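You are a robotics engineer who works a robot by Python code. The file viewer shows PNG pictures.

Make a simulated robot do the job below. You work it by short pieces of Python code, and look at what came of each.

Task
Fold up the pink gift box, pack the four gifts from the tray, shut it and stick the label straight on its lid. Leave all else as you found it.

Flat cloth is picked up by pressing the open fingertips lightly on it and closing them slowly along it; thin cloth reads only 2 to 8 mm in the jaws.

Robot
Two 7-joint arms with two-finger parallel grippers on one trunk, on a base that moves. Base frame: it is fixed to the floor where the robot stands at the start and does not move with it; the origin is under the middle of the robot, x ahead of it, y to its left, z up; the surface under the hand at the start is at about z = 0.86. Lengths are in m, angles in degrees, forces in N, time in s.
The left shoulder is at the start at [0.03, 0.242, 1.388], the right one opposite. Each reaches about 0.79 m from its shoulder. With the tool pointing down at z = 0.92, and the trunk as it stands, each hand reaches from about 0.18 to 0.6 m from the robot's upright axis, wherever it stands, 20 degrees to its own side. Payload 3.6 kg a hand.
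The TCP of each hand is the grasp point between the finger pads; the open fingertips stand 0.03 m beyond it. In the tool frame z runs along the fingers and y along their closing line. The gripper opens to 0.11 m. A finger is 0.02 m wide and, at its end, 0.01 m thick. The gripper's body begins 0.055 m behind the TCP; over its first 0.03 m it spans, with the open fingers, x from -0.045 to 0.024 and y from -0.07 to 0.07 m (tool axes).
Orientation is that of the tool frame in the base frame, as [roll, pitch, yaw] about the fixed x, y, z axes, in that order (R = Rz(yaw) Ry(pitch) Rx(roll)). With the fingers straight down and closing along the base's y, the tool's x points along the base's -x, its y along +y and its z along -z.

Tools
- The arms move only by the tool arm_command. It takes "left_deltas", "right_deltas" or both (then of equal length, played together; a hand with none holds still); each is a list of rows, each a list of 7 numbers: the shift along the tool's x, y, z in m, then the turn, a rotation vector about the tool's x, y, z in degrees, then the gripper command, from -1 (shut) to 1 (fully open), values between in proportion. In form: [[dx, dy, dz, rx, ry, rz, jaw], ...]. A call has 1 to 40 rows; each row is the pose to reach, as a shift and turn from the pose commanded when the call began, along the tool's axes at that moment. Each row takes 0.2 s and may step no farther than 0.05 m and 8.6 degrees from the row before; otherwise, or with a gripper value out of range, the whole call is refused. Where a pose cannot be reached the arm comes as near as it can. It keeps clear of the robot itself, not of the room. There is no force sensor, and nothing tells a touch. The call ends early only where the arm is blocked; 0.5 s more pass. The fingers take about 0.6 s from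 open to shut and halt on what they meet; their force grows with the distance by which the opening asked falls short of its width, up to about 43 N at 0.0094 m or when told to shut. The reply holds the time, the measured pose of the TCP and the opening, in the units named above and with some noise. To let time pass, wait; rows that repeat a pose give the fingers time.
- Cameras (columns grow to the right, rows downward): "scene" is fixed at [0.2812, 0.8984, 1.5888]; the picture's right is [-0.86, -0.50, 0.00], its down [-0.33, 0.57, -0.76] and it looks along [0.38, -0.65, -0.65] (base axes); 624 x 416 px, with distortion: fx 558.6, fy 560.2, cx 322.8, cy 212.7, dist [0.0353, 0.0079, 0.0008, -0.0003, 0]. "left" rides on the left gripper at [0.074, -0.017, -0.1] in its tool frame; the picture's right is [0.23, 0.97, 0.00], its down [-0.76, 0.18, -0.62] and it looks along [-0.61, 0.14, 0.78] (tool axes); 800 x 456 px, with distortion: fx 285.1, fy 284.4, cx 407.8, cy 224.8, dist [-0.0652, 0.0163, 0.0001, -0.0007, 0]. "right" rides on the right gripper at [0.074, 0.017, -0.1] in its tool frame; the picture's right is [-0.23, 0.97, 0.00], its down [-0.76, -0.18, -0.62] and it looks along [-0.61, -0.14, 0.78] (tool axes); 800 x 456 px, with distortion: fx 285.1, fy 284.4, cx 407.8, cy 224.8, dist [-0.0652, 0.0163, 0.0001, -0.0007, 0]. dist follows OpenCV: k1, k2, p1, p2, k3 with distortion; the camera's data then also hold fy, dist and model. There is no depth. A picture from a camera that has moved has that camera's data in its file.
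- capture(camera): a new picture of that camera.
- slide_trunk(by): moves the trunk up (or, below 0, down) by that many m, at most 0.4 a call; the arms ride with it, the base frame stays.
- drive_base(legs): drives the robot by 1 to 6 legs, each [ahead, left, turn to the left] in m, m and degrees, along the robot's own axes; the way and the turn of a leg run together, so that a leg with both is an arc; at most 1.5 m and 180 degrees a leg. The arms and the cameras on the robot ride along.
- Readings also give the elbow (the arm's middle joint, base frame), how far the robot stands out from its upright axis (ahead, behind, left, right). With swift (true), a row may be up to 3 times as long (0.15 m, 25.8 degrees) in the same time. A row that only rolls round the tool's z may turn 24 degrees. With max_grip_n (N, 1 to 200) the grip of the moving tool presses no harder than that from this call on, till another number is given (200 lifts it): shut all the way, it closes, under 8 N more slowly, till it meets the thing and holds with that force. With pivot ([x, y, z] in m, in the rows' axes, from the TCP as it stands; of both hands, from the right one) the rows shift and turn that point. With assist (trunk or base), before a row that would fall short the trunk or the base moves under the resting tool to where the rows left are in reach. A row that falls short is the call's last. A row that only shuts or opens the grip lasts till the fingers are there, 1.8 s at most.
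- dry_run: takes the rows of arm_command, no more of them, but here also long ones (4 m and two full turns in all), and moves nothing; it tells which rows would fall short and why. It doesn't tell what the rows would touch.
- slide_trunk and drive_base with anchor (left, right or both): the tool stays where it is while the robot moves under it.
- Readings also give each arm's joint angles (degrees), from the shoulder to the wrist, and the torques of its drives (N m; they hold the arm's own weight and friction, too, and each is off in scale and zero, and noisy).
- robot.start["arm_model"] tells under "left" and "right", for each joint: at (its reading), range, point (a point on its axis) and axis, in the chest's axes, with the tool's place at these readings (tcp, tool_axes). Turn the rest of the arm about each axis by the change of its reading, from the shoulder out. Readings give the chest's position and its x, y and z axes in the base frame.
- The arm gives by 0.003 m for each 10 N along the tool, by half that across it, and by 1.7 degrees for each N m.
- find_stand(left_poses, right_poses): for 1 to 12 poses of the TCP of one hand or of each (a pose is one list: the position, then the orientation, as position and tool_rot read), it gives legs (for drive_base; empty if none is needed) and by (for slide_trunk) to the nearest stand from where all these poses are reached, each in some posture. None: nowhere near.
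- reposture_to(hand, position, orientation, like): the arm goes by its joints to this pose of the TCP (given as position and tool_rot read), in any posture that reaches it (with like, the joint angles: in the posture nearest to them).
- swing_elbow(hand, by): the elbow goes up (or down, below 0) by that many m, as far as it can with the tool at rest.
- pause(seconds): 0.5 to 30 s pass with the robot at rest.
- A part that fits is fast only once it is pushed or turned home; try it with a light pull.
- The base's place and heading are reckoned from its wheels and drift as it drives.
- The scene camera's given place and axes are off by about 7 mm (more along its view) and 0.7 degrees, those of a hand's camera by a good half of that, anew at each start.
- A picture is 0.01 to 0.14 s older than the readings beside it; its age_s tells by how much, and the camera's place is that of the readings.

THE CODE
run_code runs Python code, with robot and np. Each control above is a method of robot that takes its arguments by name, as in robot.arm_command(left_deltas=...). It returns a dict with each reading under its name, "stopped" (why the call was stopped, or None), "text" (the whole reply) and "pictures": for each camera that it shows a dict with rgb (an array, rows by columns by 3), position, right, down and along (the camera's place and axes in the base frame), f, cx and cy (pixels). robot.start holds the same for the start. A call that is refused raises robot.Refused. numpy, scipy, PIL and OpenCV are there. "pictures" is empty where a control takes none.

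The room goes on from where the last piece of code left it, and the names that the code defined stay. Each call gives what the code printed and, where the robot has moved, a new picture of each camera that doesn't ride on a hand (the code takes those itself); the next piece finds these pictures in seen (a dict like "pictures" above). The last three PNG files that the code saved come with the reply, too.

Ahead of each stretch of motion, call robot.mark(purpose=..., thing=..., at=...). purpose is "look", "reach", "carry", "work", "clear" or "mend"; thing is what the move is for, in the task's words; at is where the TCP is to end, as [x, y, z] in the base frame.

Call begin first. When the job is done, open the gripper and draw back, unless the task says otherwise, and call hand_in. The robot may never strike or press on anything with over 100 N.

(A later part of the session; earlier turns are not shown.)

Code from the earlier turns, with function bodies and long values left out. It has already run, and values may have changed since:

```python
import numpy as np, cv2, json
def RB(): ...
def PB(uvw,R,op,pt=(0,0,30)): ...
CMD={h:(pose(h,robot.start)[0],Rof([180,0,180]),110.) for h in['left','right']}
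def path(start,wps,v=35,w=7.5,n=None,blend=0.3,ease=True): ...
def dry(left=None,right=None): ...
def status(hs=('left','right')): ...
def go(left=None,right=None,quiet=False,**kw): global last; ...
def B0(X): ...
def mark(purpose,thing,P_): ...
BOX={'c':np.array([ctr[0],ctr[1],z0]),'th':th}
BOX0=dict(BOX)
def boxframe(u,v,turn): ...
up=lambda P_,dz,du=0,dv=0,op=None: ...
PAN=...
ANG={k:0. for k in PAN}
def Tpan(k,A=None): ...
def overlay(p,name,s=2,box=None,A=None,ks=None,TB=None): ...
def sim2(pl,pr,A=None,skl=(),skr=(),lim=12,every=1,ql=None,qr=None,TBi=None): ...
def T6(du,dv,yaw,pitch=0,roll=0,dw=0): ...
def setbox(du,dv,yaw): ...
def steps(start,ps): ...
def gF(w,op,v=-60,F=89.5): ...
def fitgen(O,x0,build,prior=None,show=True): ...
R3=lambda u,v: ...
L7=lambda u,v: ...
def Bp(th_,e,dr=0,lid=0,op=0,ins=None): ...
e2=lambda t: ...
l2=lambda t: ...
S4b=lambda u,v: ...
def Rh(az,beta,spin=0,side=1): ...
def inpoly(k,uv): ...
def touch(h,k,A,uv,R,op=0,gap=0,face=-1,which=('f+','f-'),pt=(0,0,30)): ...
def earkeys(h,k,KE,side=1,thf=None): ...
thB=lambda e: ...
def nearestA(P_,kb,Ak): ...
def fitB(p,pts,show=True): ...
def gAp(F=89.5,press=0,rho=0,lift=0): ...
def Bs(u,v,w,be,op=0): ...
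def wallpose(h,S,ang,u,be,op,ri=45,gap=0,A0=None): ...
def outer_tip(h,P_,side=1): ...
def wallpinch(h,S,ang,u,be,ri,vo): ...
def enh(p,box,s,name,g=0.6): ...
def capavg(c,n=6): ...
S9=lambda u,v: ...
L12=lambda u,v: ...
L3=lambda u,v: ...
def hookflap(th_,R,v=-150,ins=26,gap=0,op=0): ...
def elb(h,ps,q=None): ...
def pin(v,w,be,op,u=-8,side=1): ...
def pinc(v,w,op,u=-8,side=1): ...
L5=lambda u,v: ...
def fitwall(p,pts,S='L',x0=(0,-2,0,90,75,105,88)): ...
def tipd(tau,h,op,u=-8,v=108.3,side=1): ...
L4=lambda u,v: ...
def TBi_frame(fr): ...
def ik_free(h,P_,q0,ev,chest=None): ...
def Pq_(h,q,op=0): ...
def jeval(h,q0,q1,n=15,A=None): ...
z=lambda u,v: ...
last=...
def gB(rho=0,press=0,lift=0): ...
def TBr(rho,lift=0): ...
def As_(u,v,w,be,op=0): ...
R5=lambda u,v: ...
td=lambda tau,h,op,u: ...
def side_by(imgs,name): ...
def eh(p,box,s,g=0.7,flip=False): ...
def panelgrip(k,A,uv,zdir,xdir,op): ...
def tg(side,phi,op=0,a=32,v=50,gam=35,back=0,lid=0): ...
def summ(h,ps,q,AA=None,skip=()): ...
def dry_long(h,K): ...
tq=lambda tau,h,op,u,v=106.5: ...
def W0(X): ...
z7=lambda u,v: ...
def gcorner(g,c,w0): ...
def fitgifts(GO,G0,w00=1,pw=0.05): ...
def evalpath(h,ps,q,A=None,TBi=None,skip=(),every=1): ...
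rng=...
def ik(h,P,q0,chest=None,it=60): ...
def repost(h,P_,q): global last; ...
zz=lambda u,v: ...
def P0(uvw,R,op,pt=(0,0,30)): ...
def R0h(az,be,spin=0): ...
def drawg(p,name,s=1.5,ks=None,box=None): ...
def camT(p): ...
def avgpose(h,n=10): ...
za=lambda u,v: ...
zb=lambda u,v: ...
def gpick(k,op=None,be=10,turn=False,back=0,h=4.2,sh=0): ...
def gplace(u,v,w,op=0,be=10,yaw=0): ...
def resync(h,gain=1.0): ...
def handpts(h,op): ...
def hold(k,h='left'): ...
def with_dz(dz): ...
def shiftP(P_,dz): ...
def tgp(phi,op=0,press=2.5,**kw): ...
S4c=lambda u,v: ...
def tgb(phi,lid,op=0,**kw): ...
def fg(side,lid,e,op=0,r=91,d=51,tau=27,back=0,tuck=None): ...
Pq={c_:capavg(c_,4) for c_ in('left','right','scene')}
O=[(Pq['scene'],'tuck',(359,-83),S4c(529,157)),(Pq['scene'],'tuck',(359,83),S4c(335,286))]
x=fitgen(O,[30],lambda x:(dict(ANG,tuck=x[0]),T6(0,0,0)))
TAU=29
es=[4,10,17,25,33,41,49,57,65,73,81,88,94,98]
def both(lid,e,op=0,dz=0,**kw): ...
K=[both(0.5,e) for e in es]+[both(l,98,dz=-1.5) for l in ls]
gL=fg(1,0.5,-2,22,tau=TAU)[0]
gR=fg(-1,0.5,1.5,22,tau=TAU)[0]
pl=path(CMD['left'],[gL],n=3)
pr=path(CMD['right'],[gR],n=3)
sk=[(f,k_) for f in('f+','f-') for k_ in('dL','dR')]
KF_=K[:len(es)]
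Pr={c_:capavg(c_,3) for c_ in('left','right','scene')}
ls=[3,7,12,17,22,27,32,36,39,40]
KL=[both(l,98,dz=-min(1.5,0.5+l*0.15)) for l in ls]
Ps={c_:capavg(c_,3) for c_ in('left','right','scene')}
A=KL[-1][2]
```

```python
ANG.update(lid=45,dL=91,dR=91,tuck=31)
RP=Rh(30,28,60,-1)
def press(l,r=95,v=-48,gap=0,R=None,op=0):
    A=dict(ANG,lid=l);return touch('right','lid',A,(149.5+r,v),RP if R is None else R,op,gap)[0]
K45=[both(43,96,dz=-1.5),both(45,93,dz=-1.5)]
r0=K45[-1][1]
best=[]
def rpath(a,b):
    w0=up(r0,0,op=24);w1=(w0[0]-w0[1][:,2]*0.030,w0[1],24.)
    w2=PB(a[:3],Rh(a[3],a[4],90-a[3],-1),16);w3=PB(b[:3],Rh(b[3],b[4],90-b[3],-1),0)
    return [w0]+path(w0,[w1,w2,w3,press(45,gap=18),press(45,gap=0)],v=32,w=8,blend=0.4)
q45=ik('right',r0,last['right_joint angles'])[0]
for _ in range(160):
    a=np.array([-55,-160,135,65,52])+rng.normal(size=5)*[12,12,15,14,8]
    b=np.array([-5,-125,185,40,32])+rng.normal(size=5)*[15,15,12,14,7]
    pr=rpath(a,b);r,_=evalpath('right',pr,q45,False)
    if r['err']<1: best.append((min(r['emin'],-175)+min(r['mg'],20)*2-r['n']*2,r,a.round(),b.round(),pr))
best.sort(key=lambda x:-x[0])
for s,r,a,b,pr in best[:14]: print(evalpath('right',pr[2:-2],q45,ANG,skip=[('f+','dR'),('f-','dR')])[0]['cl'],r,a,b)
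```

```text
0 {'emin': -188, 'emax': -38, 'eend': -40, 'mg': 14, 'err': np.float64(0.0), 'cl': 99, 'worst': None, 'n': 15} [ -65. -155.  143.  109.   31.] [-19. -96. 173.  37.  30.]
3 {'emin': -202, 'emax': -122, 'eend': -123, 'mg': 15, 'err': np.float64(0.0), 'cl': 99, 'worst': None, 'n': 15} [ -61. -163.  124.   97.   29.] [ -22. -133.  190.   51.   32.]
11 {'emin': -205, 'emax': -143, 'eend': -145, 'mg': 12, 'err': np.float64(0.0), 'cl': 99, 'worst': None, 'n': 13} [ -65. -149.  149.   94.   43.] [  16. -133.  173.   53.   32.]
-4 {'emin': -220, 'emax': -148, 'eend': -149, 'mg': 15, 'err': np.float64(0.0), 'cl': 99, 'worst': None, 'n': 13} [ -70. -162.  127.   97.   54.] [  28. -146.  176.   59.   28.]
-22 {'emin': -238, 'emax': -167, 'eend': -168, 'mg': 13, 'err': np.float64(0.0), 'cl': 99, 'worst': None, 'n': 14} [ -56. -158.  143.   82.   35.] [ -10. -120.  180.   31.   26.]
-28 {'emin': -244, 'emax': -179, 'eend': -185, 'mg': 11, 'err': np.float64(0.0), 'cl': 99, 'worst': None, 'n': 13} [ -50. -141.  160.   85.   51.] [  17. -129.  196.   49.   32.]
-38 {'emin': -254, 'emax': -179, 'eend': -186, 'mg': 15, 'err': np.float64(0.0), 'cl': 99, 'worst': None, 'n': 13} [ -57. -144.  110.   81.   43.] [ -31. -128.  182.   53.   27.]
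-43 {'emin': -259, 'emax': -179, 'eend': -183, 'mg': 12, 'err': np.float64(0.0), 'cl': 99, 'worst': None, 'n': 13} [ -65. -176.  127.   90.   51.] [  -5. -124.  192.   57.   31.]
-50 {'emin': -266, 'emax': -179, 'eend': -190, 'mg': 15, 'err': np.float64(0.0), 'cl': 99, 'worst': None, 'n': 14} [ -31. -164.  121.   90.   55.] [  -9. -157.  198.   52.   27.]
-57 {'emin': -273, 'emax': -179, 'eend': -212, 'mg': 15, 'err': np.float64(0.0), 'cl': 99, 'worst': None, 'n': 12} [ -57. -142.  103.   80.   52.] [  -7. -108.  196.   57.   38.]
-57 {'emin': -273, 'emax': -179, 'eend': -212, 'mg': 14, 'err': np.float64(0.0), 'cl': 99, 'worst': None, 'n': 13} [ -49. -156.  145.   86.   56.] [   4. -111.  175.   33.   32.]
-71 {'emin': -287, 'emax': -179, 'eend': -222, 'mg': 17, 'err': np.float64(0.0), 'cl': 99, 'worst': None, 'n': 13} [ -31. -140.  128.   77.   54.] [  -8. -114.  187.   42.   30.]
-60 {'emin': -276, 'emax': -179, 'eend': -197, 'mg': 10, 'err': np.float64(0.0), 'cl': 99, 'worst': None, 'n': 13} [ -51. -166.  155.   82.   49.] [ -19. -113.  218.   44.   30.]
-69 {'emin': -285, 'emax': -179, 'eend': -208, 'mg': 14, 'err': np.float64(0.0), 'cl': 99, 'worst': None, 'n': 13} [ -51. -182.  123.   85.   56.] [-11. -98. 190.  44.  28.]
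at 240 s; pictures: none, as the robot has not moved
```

```python
RPL=Rh(12,30,78,1)
def press(l,r=95,v=42,gap=0,R=None,op=0):
    A=dict(ANG,lid=l);return touch('left','lid',A,(149.5+r,v),RPL if R is None else R,op,gap)[0]
def push(l,phi,a=50,v=-35,gap=0,be=30,az=78):
    A=dict(ANG,lid=l,tuck=phi);R=Rh(az,be,90-az,-1)
    Rk,tk=Tpan('tuck',A);n=Rk[:,2]   # inner normal
    X=np.array([[x_,y_,30] for x_ in(-10,10) for y_ in(-10,10)])-[0,0,30.];Y=X@(RB().T@R).T
    d_=Y@n;m=d_>d_.max()-1.5;cp=Y[m].mean(0)
    tgt=Rk@np.array([287+a,v,-2.2-gap])+tk
    return PB(tgt-cp+n*(cp@n-d_.max()),R,0),A
l0=K45[-1][0];r0=K45[-1][1]
w0=up(l0,0,op=24);w1=(w0[0]-w0[1][:,2]*0.028,w0[1],24.)
plA=[w0]+path(w0,[w1,PB([-45,175,140],Rh(62,55,28,1),14),PB([5,135,190],Rh(25,34,65,1),0),press(45,gap=20),press(45,gap=0)],v=32,w=8,blend=0.4)
sk=[(f,k_) for f in('f+','f-') for k_ in('dL','dR')]
ql,qr=sim2([k_[0] for k_ in K45]+plA,[k_[1] for k_ in K45],ANG,sk,sk+[('body','tuck')],15)
w0=up(r0,0,op=24);w1=(w0[0]-w0[1][:,2]*0.050,w0[1],20.)
prB=[w0]+path(w0,[w1,PB([-118,-75,160],Rh(84,58,6,-1),0),PB([-108,-45,208],Rh(80,42,10,-1),0),push(45,31,gap=10,be=36)[0]],v=30,w=8,blend=0.4)
KP=[push(l_,p_,be=b_) for l_,p_,b_ in((45,31,35),(45.5,42,34),(46.5,53,33),(47.5,64,32),(48.5,75,31),(49.5,86,30),(50.5,96,29),(51.5,104,28),(52,108,28))]
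KE_=[push(l_,108,a=48,be=28) for l_ in(55,58,61,64)]
plB=[press(45)]*len(prB)+[press(k_[1]['lid']) for k_ in KP+KE_]
AA=[ANG]*len(prB)+[k_[1] for k_ in KP+KE_]
sim2(plB,prB+[k_[0] for k_ in KP+KE_],AA,[('f+','lid'),('f-','lid')],sk,15,ql=ql,qr=qr)
```

```text
0 |L [-27  98 108] e0 dq4 m38j7 el480 {'body:tuck': 8} |R [-27 -98 108] e0 dq6 m36j4 el-170 {} hh41
 1 |L [-28 101 104] e0 dq3 m38j7 el485 {'f+:bL': 12, 'f+:iL': 14, 'f-:bL': 14, 'f-:iL': 15} |R [ -28 -101  104] e0 dq5 m38j4 el-179 {'f+:bR': 14, 'f+:iR': 15, 'f-:bR': 12, 'f-:iR': 14} hh54
 2 |L [-28 101 104] e0 dq0 m38j7 el485 {'f+:bL': 13} |R [ -28 -101  104] e0 dq0 m38j4 el-179 {'f+:bR': 14, 'f+:iR': 15, 'f-:bR': 12, 'f-:iR': 14} hh54
 3 |L [-44 101 109] e0 dq3 m38j7 el488 {} |R [ -28 -101  104] e0 dq0 m38j4 el-179 {'f+:bR': 14, 'f+:iR': 15, 'f-:bR': 12, 'f-:iR': 14} hh54
 4 |L [-52 115 117] e0 dq9 m35j4 el523 {} |R [ -28 -101  104] e0 dq0 m38j4 el-179 {'f+:bR': 14, 'f+:iR': 15, 'f-:bR': 12, 'f-:iR': 14} hh76
 5 |L [-50 132 123] e0 dq8 m28j4 el558 {} |R [ -28 -101  104] e0 dq0 m38j4 el-179 {'f+:bR': 14, 'f+:iR': 15, 'f-:bR': 12, 'f-:iR': 14} hh101
 6 |L [-48 148 129] e0 dq10 m23j4 el591 {} |R [ -28 -101  104] e0 dq0 m38j4 el-179 {'f+:bR': 14, 'f+:iR': 15, 'f-:bR': 12, 'f-:iR': 14} hh126
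 7 |L [-44 159 136] e0 dq11 m20j4 el616 {} |R [ -28 -101  104] e0 dq0 m38j4 el-179 {'f+:bR': 14, 'f+:iR': 15, 'f-:bR': 12, 'f-:iR': 14} hh147
 8 |L [-38 164 145] e0 dq10 m19j4 el630 {} |R [ -28 -101  104] e0 dq0 m38j4 el-179 {'f+:bR': 14, 'f+:iR': 15, 'f-:bR': 12, 'f-:iR': 14} hh161
 9 |L [-29 162 155] e0 dq14 m19j4 el634 {} |R [ -28 -101  104] e0 dq0 m38j4 el-179 {'f+:bR': 14, 'f+:iR': 15, 'f-:bR': 12, 'f-:iR': 14} hh170
10 |L [-18 153 166] e0 dq17 m22j4 el628 {} |R [ -28 -101  104] e0 dq0 m38j4 el-179 {'f+:bR': 14, 'f+:iR': 15, 'f-:bR': 12, 'f-:iR': 14} hh175
11 |L [ -7 143 176] e0 dq19 m27j4 el616 {} |R [ -28 -101  104] e0 dq0 m38j4 el-179 {'f+:bR': 14, 'f+:iR': 15, 'f-:bR': 12, 'f-:iR': 14} hh181
12 |L [  5 124 183] e0 dq20 m34j4 el593 {} |R [ -28 -101  104] e0 dq0 m38j4 el-179 {'f+:bR': 14, 'f+:iR': 15, 'f-:bR': 12, 'f-:iR': 14} hh171
13 |L [ 15  96 181] e0 dq11 m38j3 el563 {} |R [ -28 -101  104] e0 dq0 m38j4 el-179 {'f+:bR': 14, 'f+:iR': 15, 'f-:bR': 12, 'f-:iR': 14} hh155
14 |L [ 22  68 174] e0 dq6 m39j3 el533 {} |R [ -28 -101  104] e0 dq0 m38j4 el-179 {'f+:bR': 14, 'f+:iR': 15, 'f-:bR': 12, 'f-:iR': 14} hh139
15 |L [ 23  42 162] e0 dq5 m39j3 el506 {'f+:lid': 12} |R [ -28 -101  104] e0 dq0 m38j4 el-179 {'f+:bR': 14, 'f+:iR': 15, 'f-:bR': 12, 'f-:iR': 14} hh125
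16 |L [ 14  42 154] e0 dq3 m38j3 el507 {'f+:lid': 0, 'f-:lid': 3} |R [ -28 -101  104] e0 dq0 m38j4 el-179 {'f+:bR': 14, 'f+:iR': 15, 'f-:bR': 12, 'f-:iR': 14} hh119
 0 |L [ 14  42 154] e0 dq0 m38j3 el507 {} |R [ -28 -101  104] e0 dq0 m38j4 el-179 {'f-:bR': 13} hh119
 1 |L [ 14  42 154] e0 dq0 m38j3 el507 {} |R [ -43 -101  109] e0 dq2 m36j4 el-182 {} hh123
 2 |L [ 14  42 154] e0 dq0 m38j3 el507 {} |R [-70 -99 117] e0 dq5 m31j4 el-189 {} hh121
 3 |L [ 14  42 154] e0 dq0 m38j3 el507 {} |R [-91 -91 133] e0 dq10 m23j4 el-195 {} hh112
 4 |L [ 14  42 154] e0 dq0 m38j3 el507 {} |R [-108  -80  151] e0 dq15 m14j4 el-197 {} hh102
 5 |L [ 14  42 154] e0 dq0 m38j3 el507 {} |R [-115  -68  171] e0 dq16 m7j4 el-180 {} hh90
 6 |L [ 14  42 154] e0 dq0 m38j3 el507 {} |R [-111  -55  192] e0 dq16 m3j4 el-136 {'f+:tuck': 11, 'f-:tuck': 10} hh77
 7 |L [ 14  42 154] e0 dq0 m38j3 el507 {} |R [-97 -41 206] e0 dq15 m3j4 el-78 {'f+:tuck': 11, 'f-:tuck': 10} hh63
 8 |L [ 14  42 154] e0 dq0 m38j3 el507 {} |R [-73 -30 206] e0 dq7 m8j4 el-43 {'f+:tuck': 9, 'f-:tuck': 8} hh44
 9 |L [ 14  42 154] e0 dq0 m38j3 el507 {} |R [-63 -25 206] e0 dq2 m11j4 el-32 {'f+:tuck': 11, 'f-:tuck': 10} hh37
10 |L [ 14  42 154] e0 dq0 m38j3 el507 {} |R [-65 -25 196] e0 dq1 m12j4 el-35 {'f+:tuck': 1, 'f-:tuck': 0} hh33
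11 |L [ 13  42 153] e0 dq0 m38j3 el507 {} |R [-68 -25 185] e0 dq1 m13j4 el-39 {'f+:tuck': 1, 'f-:tuck': 0} hh29
12 |L [ 12  42 152] e0 dq0 m38j3 el507 {} |R [-69 -25 173] e0 dq2 m14j4 el-44 {'f+:tuck': 1, 'f-:tuck': 0} hh27
13 |L [ 11  42 151] e0 dq0 m38j3 el508 {} |R [-68 -25 160] e0 dq2 m16j4 el-48 {'f+:tuck': 1, 'f-:tuck': 0} hh28
14 |L [  9  42 150] e0 dq0 m38j3 el508 {} |R [-74 -25 144] e0 dq3 m18j4 el-56 {'f+:tuck': 1, 'f-:tuck': 0} hh29
15 |L [  8  42 149] e0 dq0 m38j3 el508 {} |R [-78 -25 129] e0 dq2 m20j4 el-62 {'f+:tuck': 1, 'f-:tuck': 0} hh29
16 |L [  7  42 148] e0 dq0 m37j3 el508 {} |R [-73 -25 121] e0 dq2 m22j2 el-61 {'f+:tuck': 1, 'f-:tuck': 0} hh30
17 |L [  6  42 147] e0 dq0 m37j3 el508 {} |R [-68 -35 114] e0 dq2 m23j2 el-66 {'f+:tuck': 1, 'f-:tuck': 0} hh41
18 |L [  5  42 146] e0 dq0 m37j3 el508 {} |R [-65 -35 112] e0 dq1 m23j2 el-67 {'f+:tuck': 1, 'f-:tuck': 0} hh42
19 |L [  1  42 142] e0 dq1 m37j3 el509 {} |R [-66 -35 107] e0 dq1 m23j2 el-70 {'f+:tuck': 1, 'f-:tuck': 0} hh43
20 |L [ -2  42 138] e0 dq1 m37j3 el509 {} |R [-68 -35 100] e0 dq2 m24j2 el-74 {'f+:tuck': 1, 'f-:tuck': 0} hh44
21 |L [ -5  42 134] e0 dq1 m37j3 el509 {} |R [-69 -35  93] e0 dq2 m25j2 el-78 {'f+:F': 12, 'f+:tuck': 1, 'f-:F': 11, 'f-:tuck': 0} hh43
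22 |L [ -8  42 130] e0 dq1 m36j3 el509 {} |R [-70 -35  86] e0 dq2 m25j2 el-81 {'f+:F': 6, 'f+:tuck': 1, 'f-:F': 5, 'f-:tuck': 0} hh42
at 240 s; pictures: none, as the robot has not moved
```

```python
cur=dict(BOX);u0,v0_=B0(cur['c'])[:2];t0=np.degrees(cur['th']-BOX0['th'])
def plan(du,dv):
    global KS,plA,prB,KP,KE_,plB,NEW4
    KS=[]
    for f,l_,e_ in((0.15,41,98),(0.45,42.5,97),(0.78,44,95),(0.96,45,93.5),(1,45,93)):
        BOX.update(boxframe(u0+du*f,v0_+dv*f,t0));KS.append(both(l_,e_,dz=-1.0))
    NEW4=dict(BOX)
    l0,r0=KS[-1][:2]
    w0=up(l0,0,op=24);w1=(w0[0]-w0[1][:,2]*0.028,w0[1],24.)
    plA=[w0]+path(w0,[w1,PB([-42,170,140],Rh(64,53,26,1),14),PB([10,128,188],Rh(25,34,65,1),0),press(45,gap=20),press(45,gap=0)],v=34,w=8.2,blend=0.4)
    w0=up(r0,0,op=24);w1=(w0[0]-w0[1][:,2]*0.050,w0[1],20.)
    KP=[push(l_,p_,be=b_) for l_,p_,b_ in((45,31,35),(45.5,42,34),(46.5,53,33),(47.5,64,32),(48.5,75,31),(49.5,86,30),(50.5,96,29),(51.5,104,28),(52,108,28))]
    KE_=[push(l_,108,a=48,be=28) for l_ in(55,58,61,64)]
    prB=[w0]+path(w0,[w1,PB([-122,-78,160],Rh(86,56,4,-1),0),PB([-112,-50,212],Rh(82,42,8,-1),0),push(45,31,gap=10,be=36)[0]],v=32,w=8,blend=0.4)
try:
    for du,dv in((50,0),(70,0),(70,20)):
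        plan(du,dv)
        print(du,dv,'R',evalpath('right',[k_[1] for k_ in KS]+prB+[k_[0] for k_ in KP+KE_],last['right_joint angles'],False)[0])
        print('   L',evalpath('left',[k_[0] for k_ in KS]+plA+[press(l_) for l_ in(50,60,70,80,91)],last['left_joint angles'],False))
        print('   ',dry([k_[0] for k_ in KS]+plA,[k_[1] for k_ in KS]+[KS[-1][1]]*len(plA)+prB+[KP[0][0],KP[4][0]][:1]))
finally: BOX.update(cur)
```

```text
50 0 R {'emin': -186, 'emax': -36, 'eend': -79, 'mg': 8, 'err': np.float64(0.0), 'cl': 99, 'worst': None, 'n': 28}
   L ({'emin': 475, 'emax': 613, 'eend': 483, 'mg': 27, 'err': np.float64(0.0), 'cl': 99, 'worst': None, 'n': 24}, array([  72.60665169,   19.98255637, -110.18143011,   79.99920739,
         95.55786291,  -37.67394682,   68.56531368]))
    every row is in reach
70 0 R {'emin': -183, 'emax': -42, 'eend': -81, 'mg': 11, 'err': np.float64(0.0), 'cl': 99, 'worst': None, 'n': 28}
   L ({'emin': 469, 'emax': 608, 'eend': 471, 'mg': 30, 'err': np.float64(0.0), 'cl': 99, 'worst': None, 'n': 24}, array([  73.39210717,   17.75664657, -110.87057443,   74.23409704,
        103.27085919,  -37.54211386,   61.17470446]))
    every row is in reach
70 20 R {'emin': -165, 'emax': -16, 'eend': -55, 'mg': 13, 'err': np.float64(0.0), 'cl': 99, 'worst': None, 'n': 28}
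   L ({'emin': 479, 'emax': 620, 'eend': 482, 'mg': 30, 'err': np.float64(0.0), 'cl': 99, 'worst': None, 'n': 24}, array([  76.17648389,   19.7240953 , -115.4629486 ,   76.01258369,
        107.20233291,  -34.01128367,   57.50290649]))
    every row is in reach
at 240 s; pictures: scene
```

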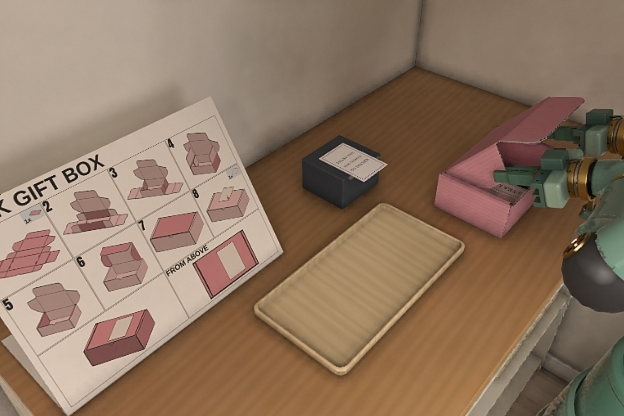

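```python
plan(70,16)
print(steps(CMD['left'],[k_[0] for k_ in KS]).max(0))
mark('work','lid of the pink gift box: lower it with the dust flaps inside',KS[-1][0])
go([k_[0] for k_ in KS],[k_[1] for k_ in KS])
Pt={c_:capavg(c_,3) for c_ in('left','right','scene')}
A=KS[-1][2]
overlay(Pt['left'],'l.png',1.8,A=A);overlay(Pt['right'],'r.png',1.8,A=A);overlay(Pt['scene'],'s.png',5,(390,40,594,240),A=A)
sk=[(f,k_) for f in('f+','f-') for k_ in('dL','dR')]
ql,qr=sim2(plA,None,ANG,sk,sk+[('body','tuck'),('f+','bR'),('f-','bR'),('f+','iR'),('f-','iR')],20)
```

```text
[23.43857093  2.49995431]
left: tip [-30.   98.8 106.2] err(mm,box) [-1.6 -2.1  1.4] rot err [ 0.32 -0.03 -0.28] open 2.0/0.0 elbow0 [-245.  487.  274.]
   q [35.3, 21.4, -91.4, 91.9, -14.9, -91.7, 133.3] tq [7.36, 3.64, 5.15, 1.37, 0.05, -0.53, 0.08]
right: tip [-29.  -99.8 106.6] err(mm,box) [-0.6  1.1  1.5] rot err [ 0.14 -0.61  0.28] open 1.8/0.0 elbow0 [-394. -153.  221.]
   q [0.6, 16.6, -42.6, 96.8, -47.8, -52.6, 98.0] tq [5.58, 0.5, 3.25, 5.84, -0.64, -0.53, 0.12]
 0 |L [-28 101 105] e0 dq0 m38j7 el488 {'f+:oL': 16, 'f+:bL': 13, 'f+:iL': 16, 'body:tuck': 18} |R [ -28 -101  105] e0 dq1 m39j2 el-153 {'f-:oR': 16} hh54
 1 |L [-46 101 110] e0 dq4 m39j7 el493 {'f+:bL': 18} |R [ -28 -101  105] e0 dq0 m39j2 el-153 {'f-:oR': 16} hh54
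 2 |L [-51 116 118] e0 dq9 m40j4 el530 {'body:tuck': 19} |R [ -28 -101  105] e0 dq0 m39j2 el-153 {'f-:oR': 16} hh77
 3 |L [-48 132 124] e0 dq9 m34j4 el563 {} |R [ -28 -101  105] e0 dq0 m39j2 el-153 {'f-:oR': 16} hh102
 4 |L [-45 148 131] e0 dq11 m31j4 el592 {} |R [ -28 -101  105] e0 dq0 m39j2 el-153 {'f-:oR': 16} hh126
 5 |L [-40 157 139] e0 dq11 m29j4 el610 {} |R [ -28 -101  105] e0 dq0 m39j2 el-153 {'f-:oR': 16} hh145
 6 |L [-32 159 148] e0 dq13 m30j4 el618 {} |R [ -28 -101  105] e0 dq0 m39j2 el-153 {'f-:oR': 16} hh157
 7 |L [-21 153 158] e0 dq17 m34j4 el613 {} |R [ -28 -101  105] e0 dq0 m39j2 el-153 {'f-:oR': 16} hh164
 8 |L [ -9 143 169] e0 dq21 m37j3 el598 {} |R [ -28 -101  105] e0 dq0 m39j2 el-153 {'f-:oR': 16} hh171
 9 |L [  4 129 179] e0 dq28 m31j3 el574 {} |R [ -28 -101  105] e0 dq0 m39j2 el-153 {'f-:oR': 16} hh174
10 |L [ 15 102 181] e0 dq21 m34j3 el543 {} |R [ -28 -101  105] e0 dq0 m39j2 el-153 {'f-:oR': 16} hh159
11 |L [ 22  71 175] e0 dq7 m36j3 el511 {} |R [ -28 -101  105] e0 dq0 m39j2 el-153 {'f-:oR': 16} hh142
12 |L [ 23  42 163] e0 dq7 m37j3 el479 {'f+:lid': 13, 'f-:lid': 16} |R [ -28 -101  105] e0 dq0 m39j2 el-153 {'f-:oR': 16} hh126
13 |L [ 14  42 154] e0 dq2 m36j3 el482 {'f+:lid': 0, 'f-:lid': 3} |R [ -28 -101  105] e0 dq0 m39j2 el-153 {'f-:oR': 16} hh119
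at 241 s; pictures: scene, l.png, r.png, s.png
```

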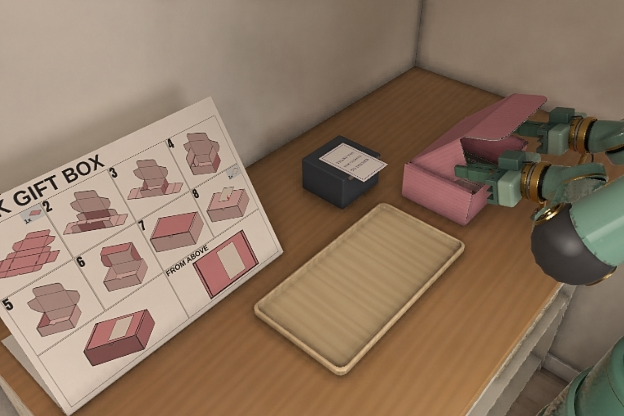

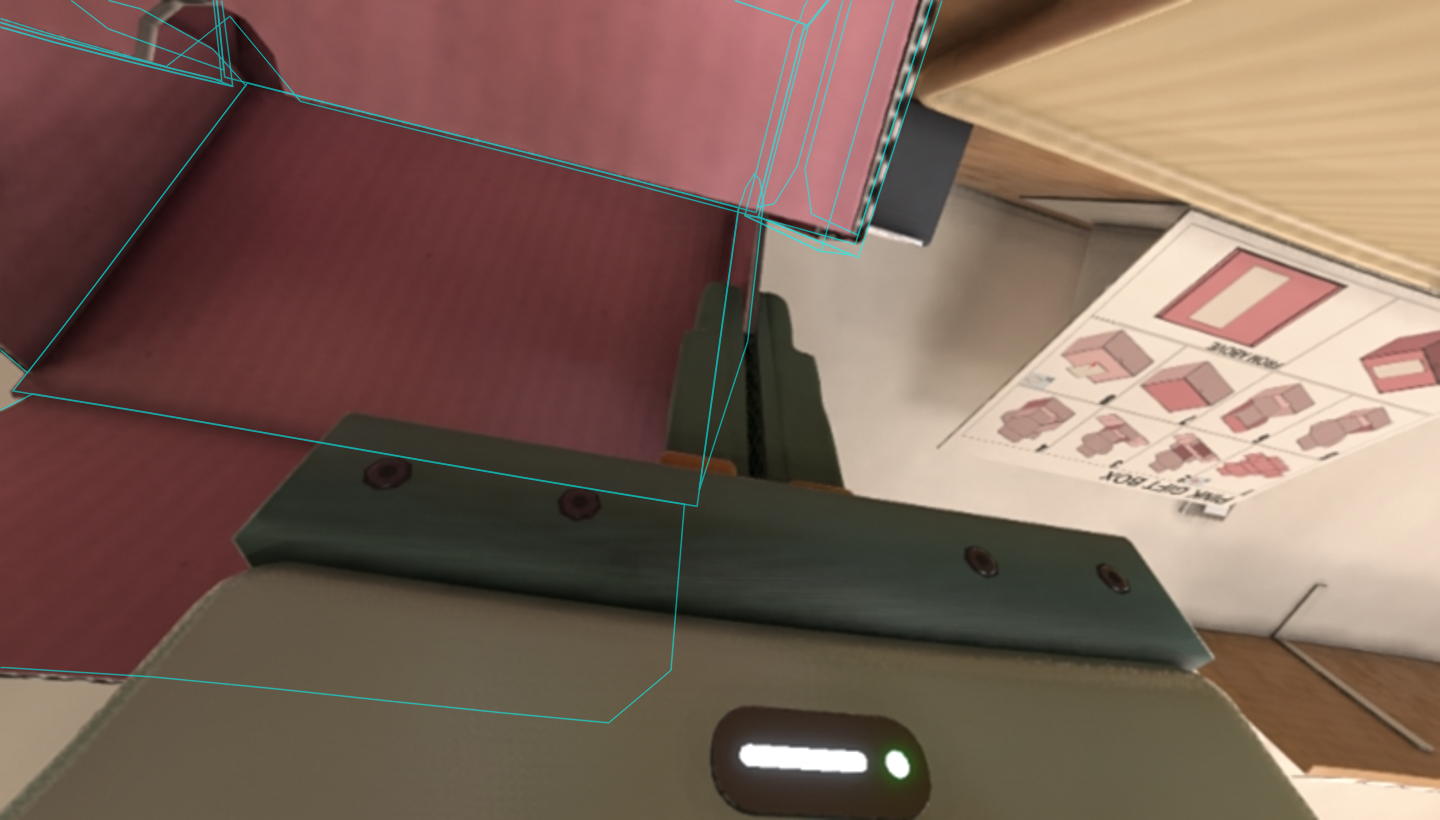

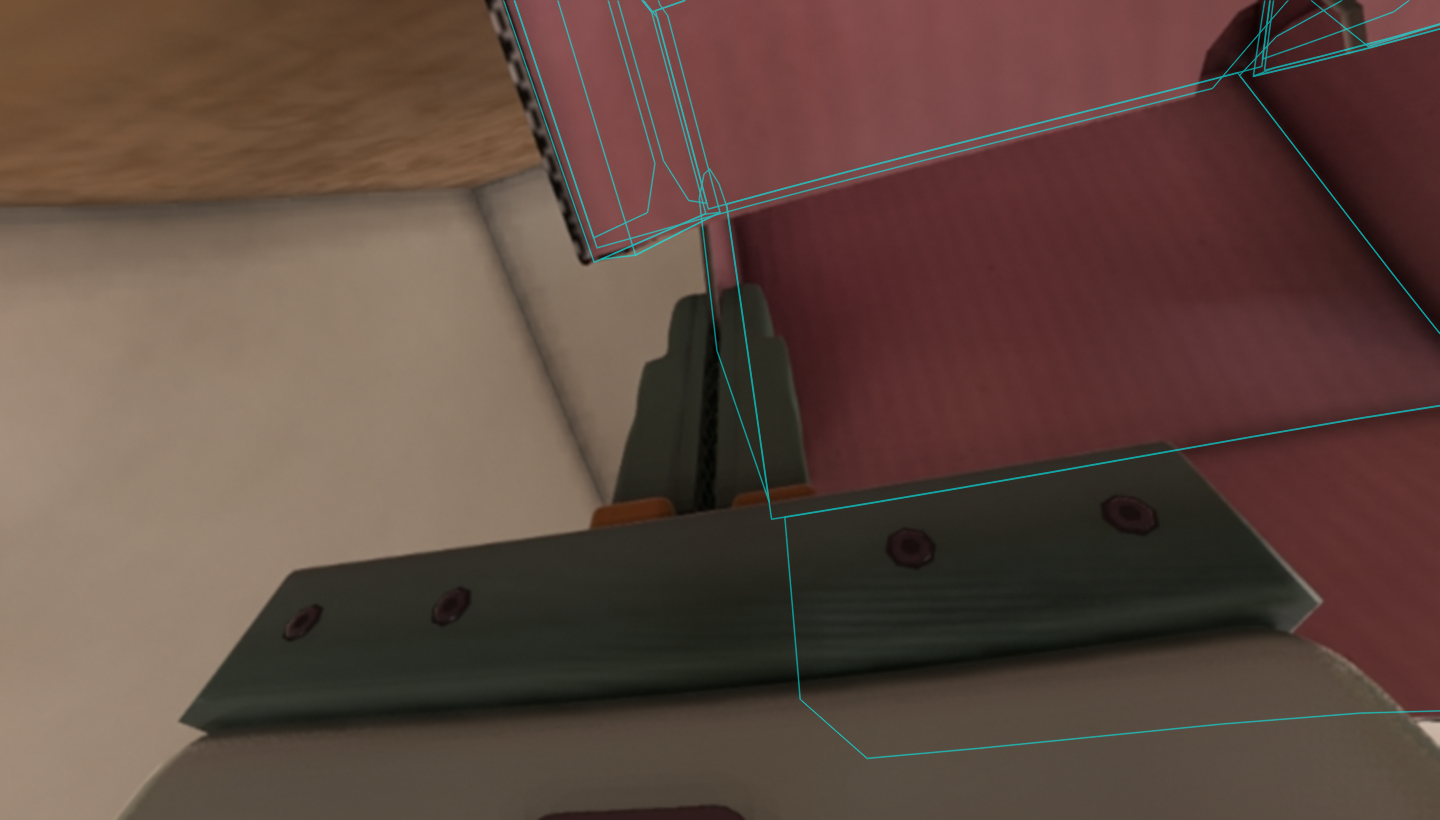

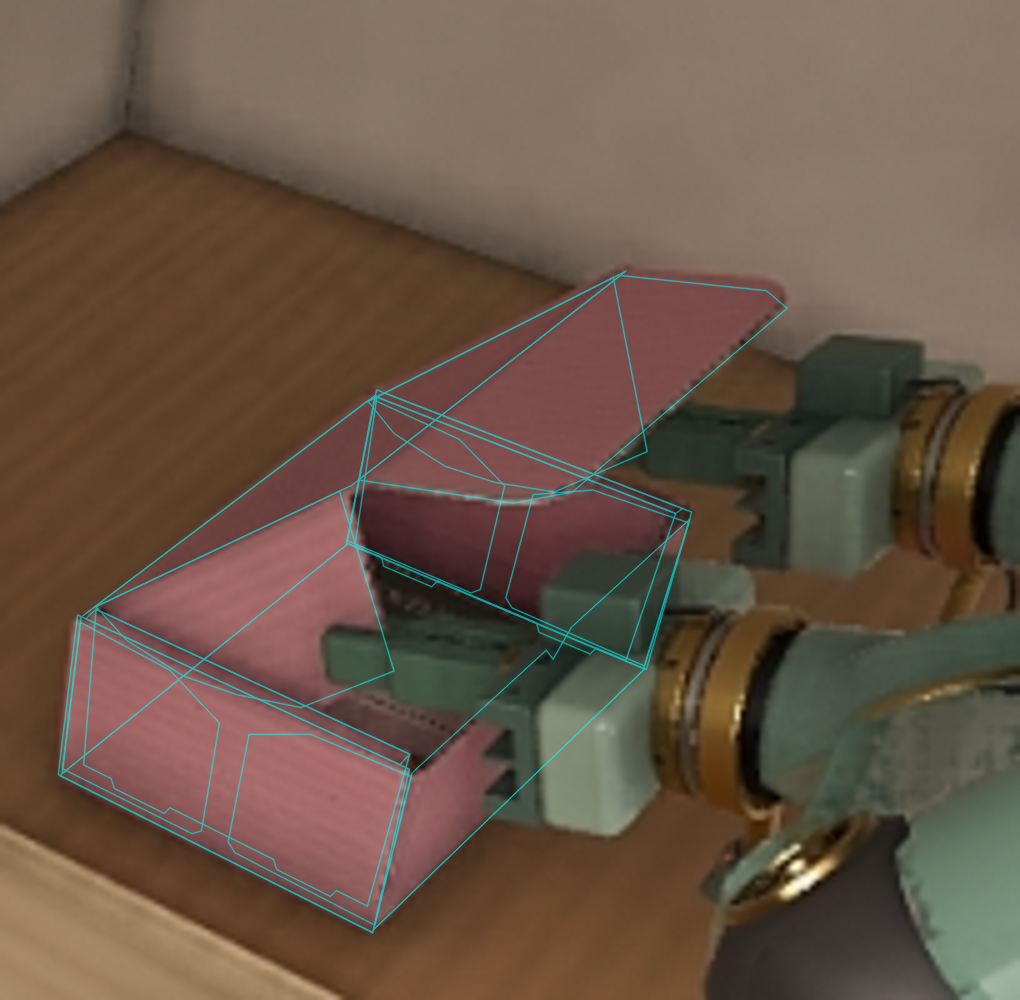

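```python
mark('reach','lid of the pink gift box',plA[-1])
go(plA,None);status(['right'])
Pu2={c_:capavg(c_,3) for c_ in('left','right','scene')}
overlay(Pu2['left'],'l.png',1.5);overlay(Pu2['right'],'r.png',1.5);overlay(Pu2['scene'],'s.png',5,(390,40,594,240))
```

```text
left: tip [ 14.5  41.5 154.3] err(mm,box) [ 0.5 -0.6  0.4] rot err [ 0.15 -0.03 -0.17] open 0.0/0.0 elbow0 [-116.  483.  464.]
   q [82.7, 20.0, -110.6, 75.1, 116.2, -44.5, 57.1] tq [15.08, 2.18, 6.97, -0.46, 0.12, 0.56, -0.15]
right: tip [ -27.5 -102.1  104.5] err(mm,box) [ 0.9 -1.  -0.3] rot err [ 0.04  0.12 -0.09] open 1.8/0.0 elbow0 [-394. -153.  221.]
   q [0.6, 16.5, -42.4, 96.9, -46.8, -53.0, 97.2] tq [4.48, -0.37, 1.56, 5.88, -0.5, -0.14, -0.01]
at 245 s; pictures: scene, l.png, r.png, s.png
```

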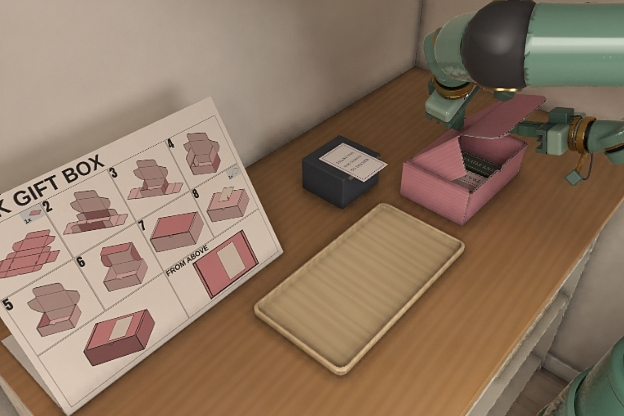

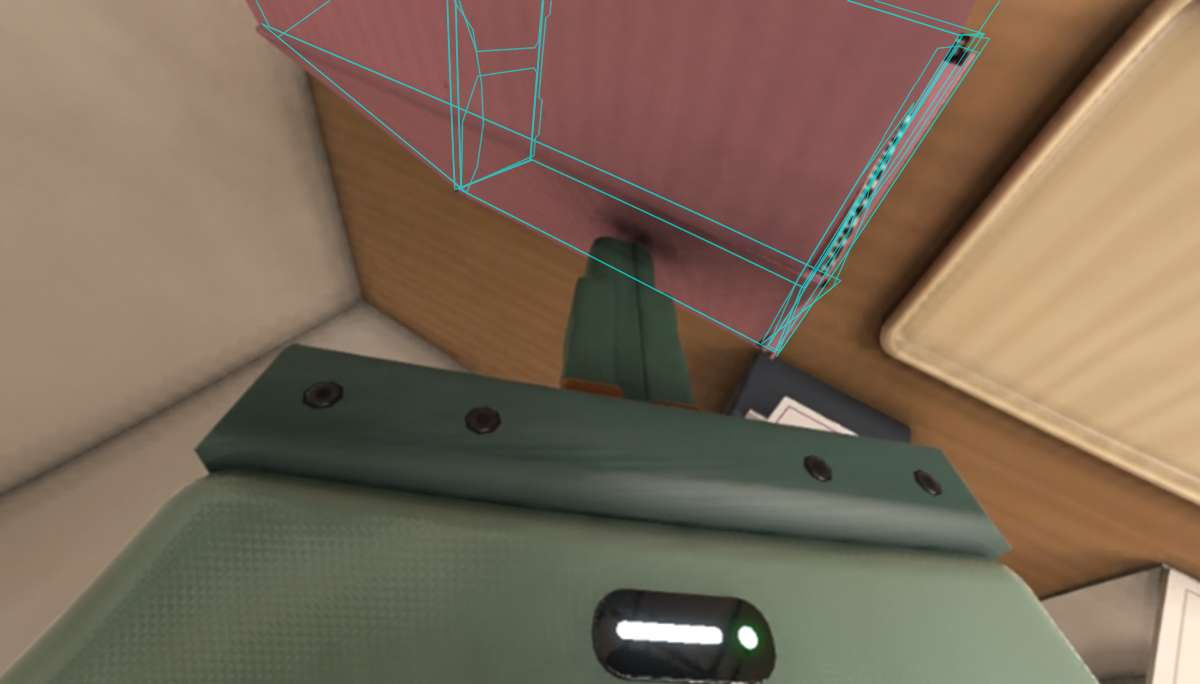

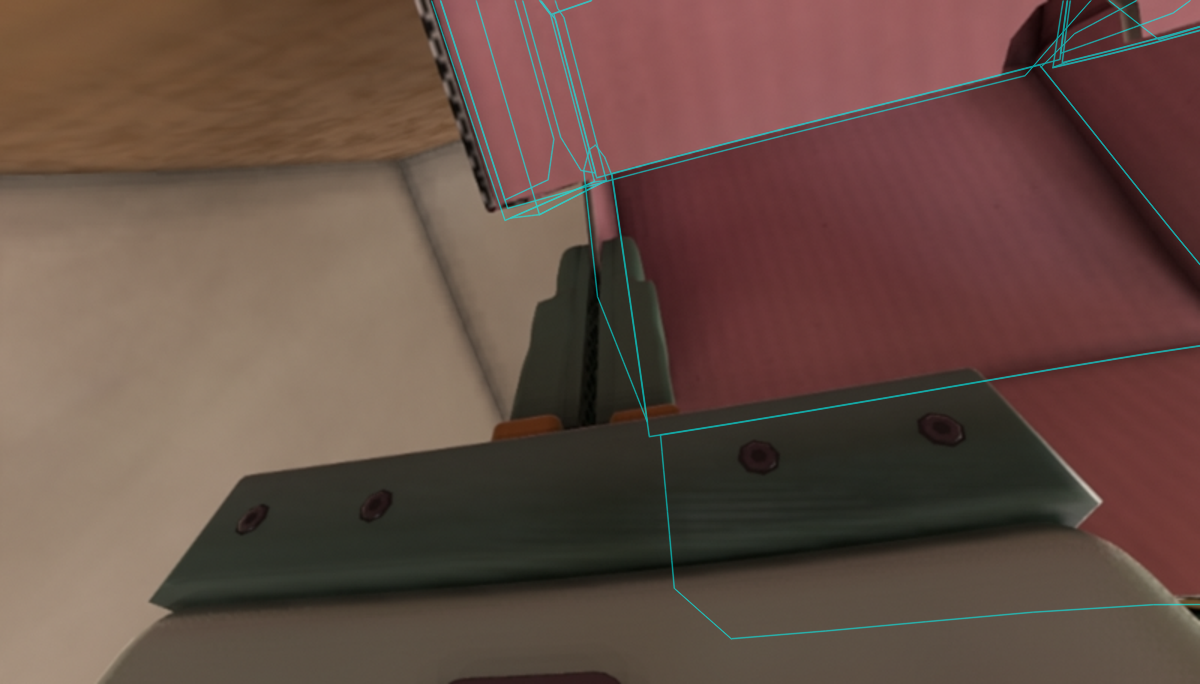

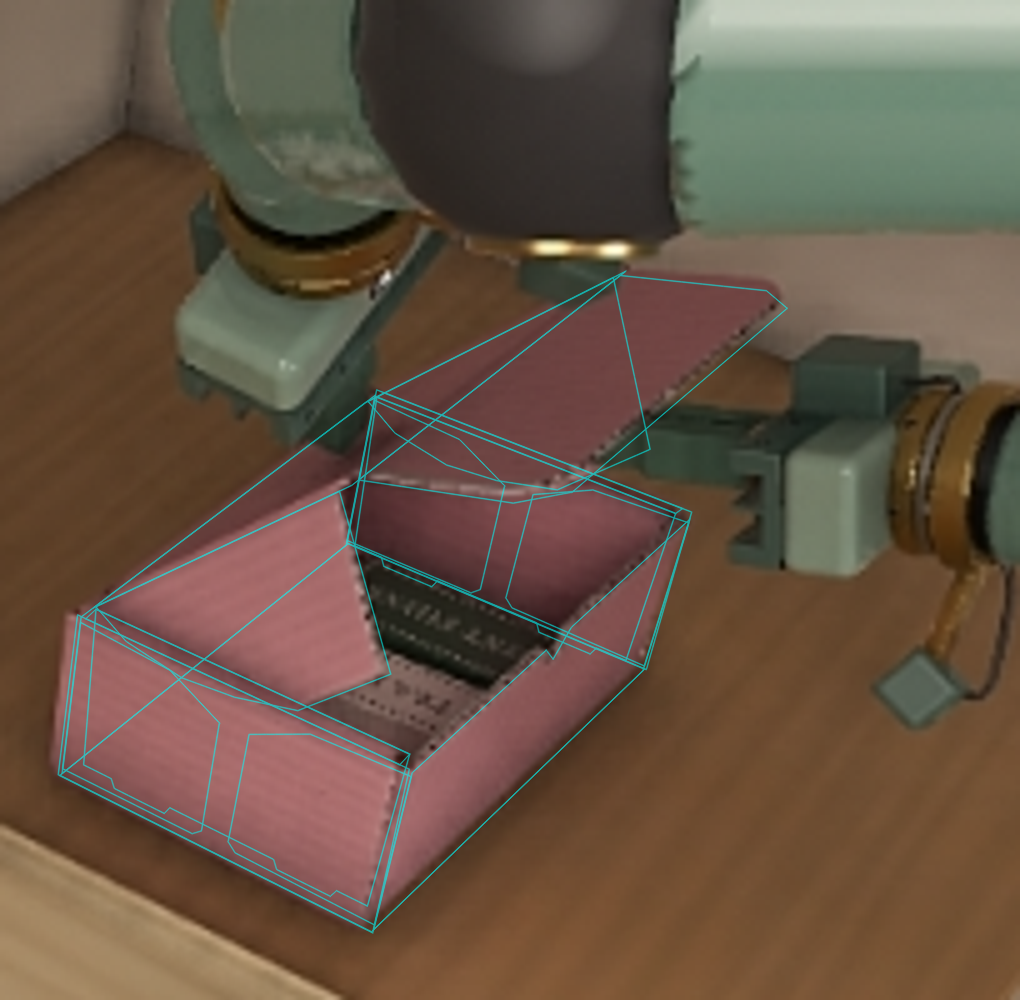

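```python
import inspect
print(ANG)
for k in PAN: print(k,PAN[k][:2],np.array(PAN[k][2]).round(0).tolist())
```

```text
{'base': 0.0, 'F': 89, 'B': 90, 'lid': 45, 'tuck': 31, 'eFL': 90, 'eBL': 90, 'oL': 90, 'bL': 82, 'iL': 98, 'dL': 91, 'eFR': 90, 'eBR': 90, 'oR': 90, 'bR': 82, 'iR': 98, 'dR': 91}
base (None, None) [[-72.0, -112.0], [-72.0, 112.0], [72.0, 112.0], [72.0, -112.0]]
F ('base', ((-72, 0), (0, 1))) [[-72.0, -111.0], [-149.0, -111.0], [-149.0, -10.0], [-139.0, 0.0], [-149.0, 10.0], [-149.0, 111.0], [-72.0, 111.0]]
B ('base', ((72, 0), (0, -1))) [[72.0, -111.0], [150.0, -111.0], [150.0, 111.0], [72.0, 111.0]]
lid ('B', ((149.5, 0), (0, -1))) [[150.0, -102.0], [287.0, -102.0], [287.0, 102.0], [150.0, 102.0]]
tuck ('lid', ((287, 0), (0, -1))) [[287, -98], [345, -97], [359, -83], [359, 83], [345, 97], [287, 98]]
eFL ('F', ((0, 110.8), (1, 0))) [[-74.0, 111.0], [-74.0, 173.0], [-78.0, 177.0], [-131.0, 177.0], [-144.0, 153.0], [-147.0, 111.0]]
eBL ('B', ((0, 110.8), (1, 0))) [[74.0, 111.0], [74.0, 173.0], [78.0, 177.0], [131.0, 177.0], [144.0, 153.0], [147.0, 111.0]]
oL ('base', ((0, 112.5), (1, 0))) [[-73.0, 112.0], [-73.0, 192.0], [73.0, 192.0], [73.0, 112.0]]
bL ('oL', ((0, 191.6), (1, 0))) [[-69.0, 192.0], [-69.0, 198.0], [69.0, 198.0], [69.0, 192.0]]
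iL ('bL', ((0, 198.4), (1, 0))) [[-69.0, 198.0], [-66.0, 274.0], [-52.0, 274.0], [-50.0, 278.0], [-26.0, 278.0], [-24.0, 274.0], [24.0, 274.0], [26.0, 278.0], [50.0, 278.0], [52.0, 274.0], [66.0, 274.0], [69.0, 198.0]]
dL ('lid', ((0, 102.5), (1, 0))) [[151.0, 102.0], [155.0, 120.0], [170.0, 142.0], [188.0, 157.0], [212.0, 171.0], [258.0, 171.0], [281.0, 102.0]]
eFR ('F', ((0, -110.8), (-1, 0))) [[-74.0, -111.0], [-74.0, -173.0], [-78.0, -177.0], [-131.0, -177.0], [-144.0, -153.0], [-147.0, -111.0]]
eBR ('B', ((0, -110.8), (-1, 0))) [[74.0, -111.0], [74.0, -173.0], [78.0, -177.0], [131.0, -177.0], [144.0, -153.0], [147.0, -111.0]]
oR ('base', ((0, -112.5), (-1, 0))) [[-73.0, -112.0], [-73.0, -192.0], [73.0, -192.0], [73.0, -112.0]]
bR ('oR', ((0, -191.6), (-1, 0))) [[-69.0, -192.0], [-69.0, -198.0], [69.0, -198.0], [69.0, -192.0]]
iR ('bR', ((0, -198.4), (-1, 0))) [[-69.0, -198.0], [-66.0, -274.0], [-52.0, -274.0], [-50.0, -278.0], [-26.0, -278.0], [-24.0, -274.0], [24.0, -274.0], [26.0, -278.0], [50.0, -278.0], [52.0, -274.0], [66.0, -274.0], [69.0, -198.0]]
dR ('lid', ((0, -102.5), (-1, 0))) [[151.0, -102.0], [155.0, -120.0], [170.0, -142.0], [188.0, -157.0], [212.0, -171.0], [258.0, -171.0], [281.0, -102.0]]
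at 245 s; pictures: none, as the robot has not moved
```

```python
Pv={c:capavg(c,4) for c in('left','right','scene')}
overlay(Pv['left'],'a.png',s=1.6);overlay(Pv['right'],'b.png',s=1.6)
overlay(Pv['scene'],'c.png',s=4,box=(200,100,480,300))
status()
```

```text
left: tip [ 14.5  41.5 154.3] err(mm,box) [ 0.5 -0.6  0.4] rot err [ 0.15 -0.03 -0.17] open 0.0/0.0 elbow0 [-116.  483.  464.]
   q [82.7, 20.0, -110.6, 75.1, 116.2, -44.5, 57.1] tq [15.08, 2.18, 6.97, -0.46, 0.12, 0.56, -0.15]
right: tip [ -27.5 -102.1  104.5] err(mm,box) [ 0.9 -1.  -0.3] rot err [ 0.04  0.12 -0.09] open 1.8/0.0 elbow0 [-394. -153.  221.]
   q [0.6, 16.5, -42.4, 96.9, -46.8, -53.0, 97.2] tq [4.48, -0.37, 1.56, 5.88, -0.5, -0.14, -0.01]
at 245 s; pictures: a.png, b.png, c.png
```

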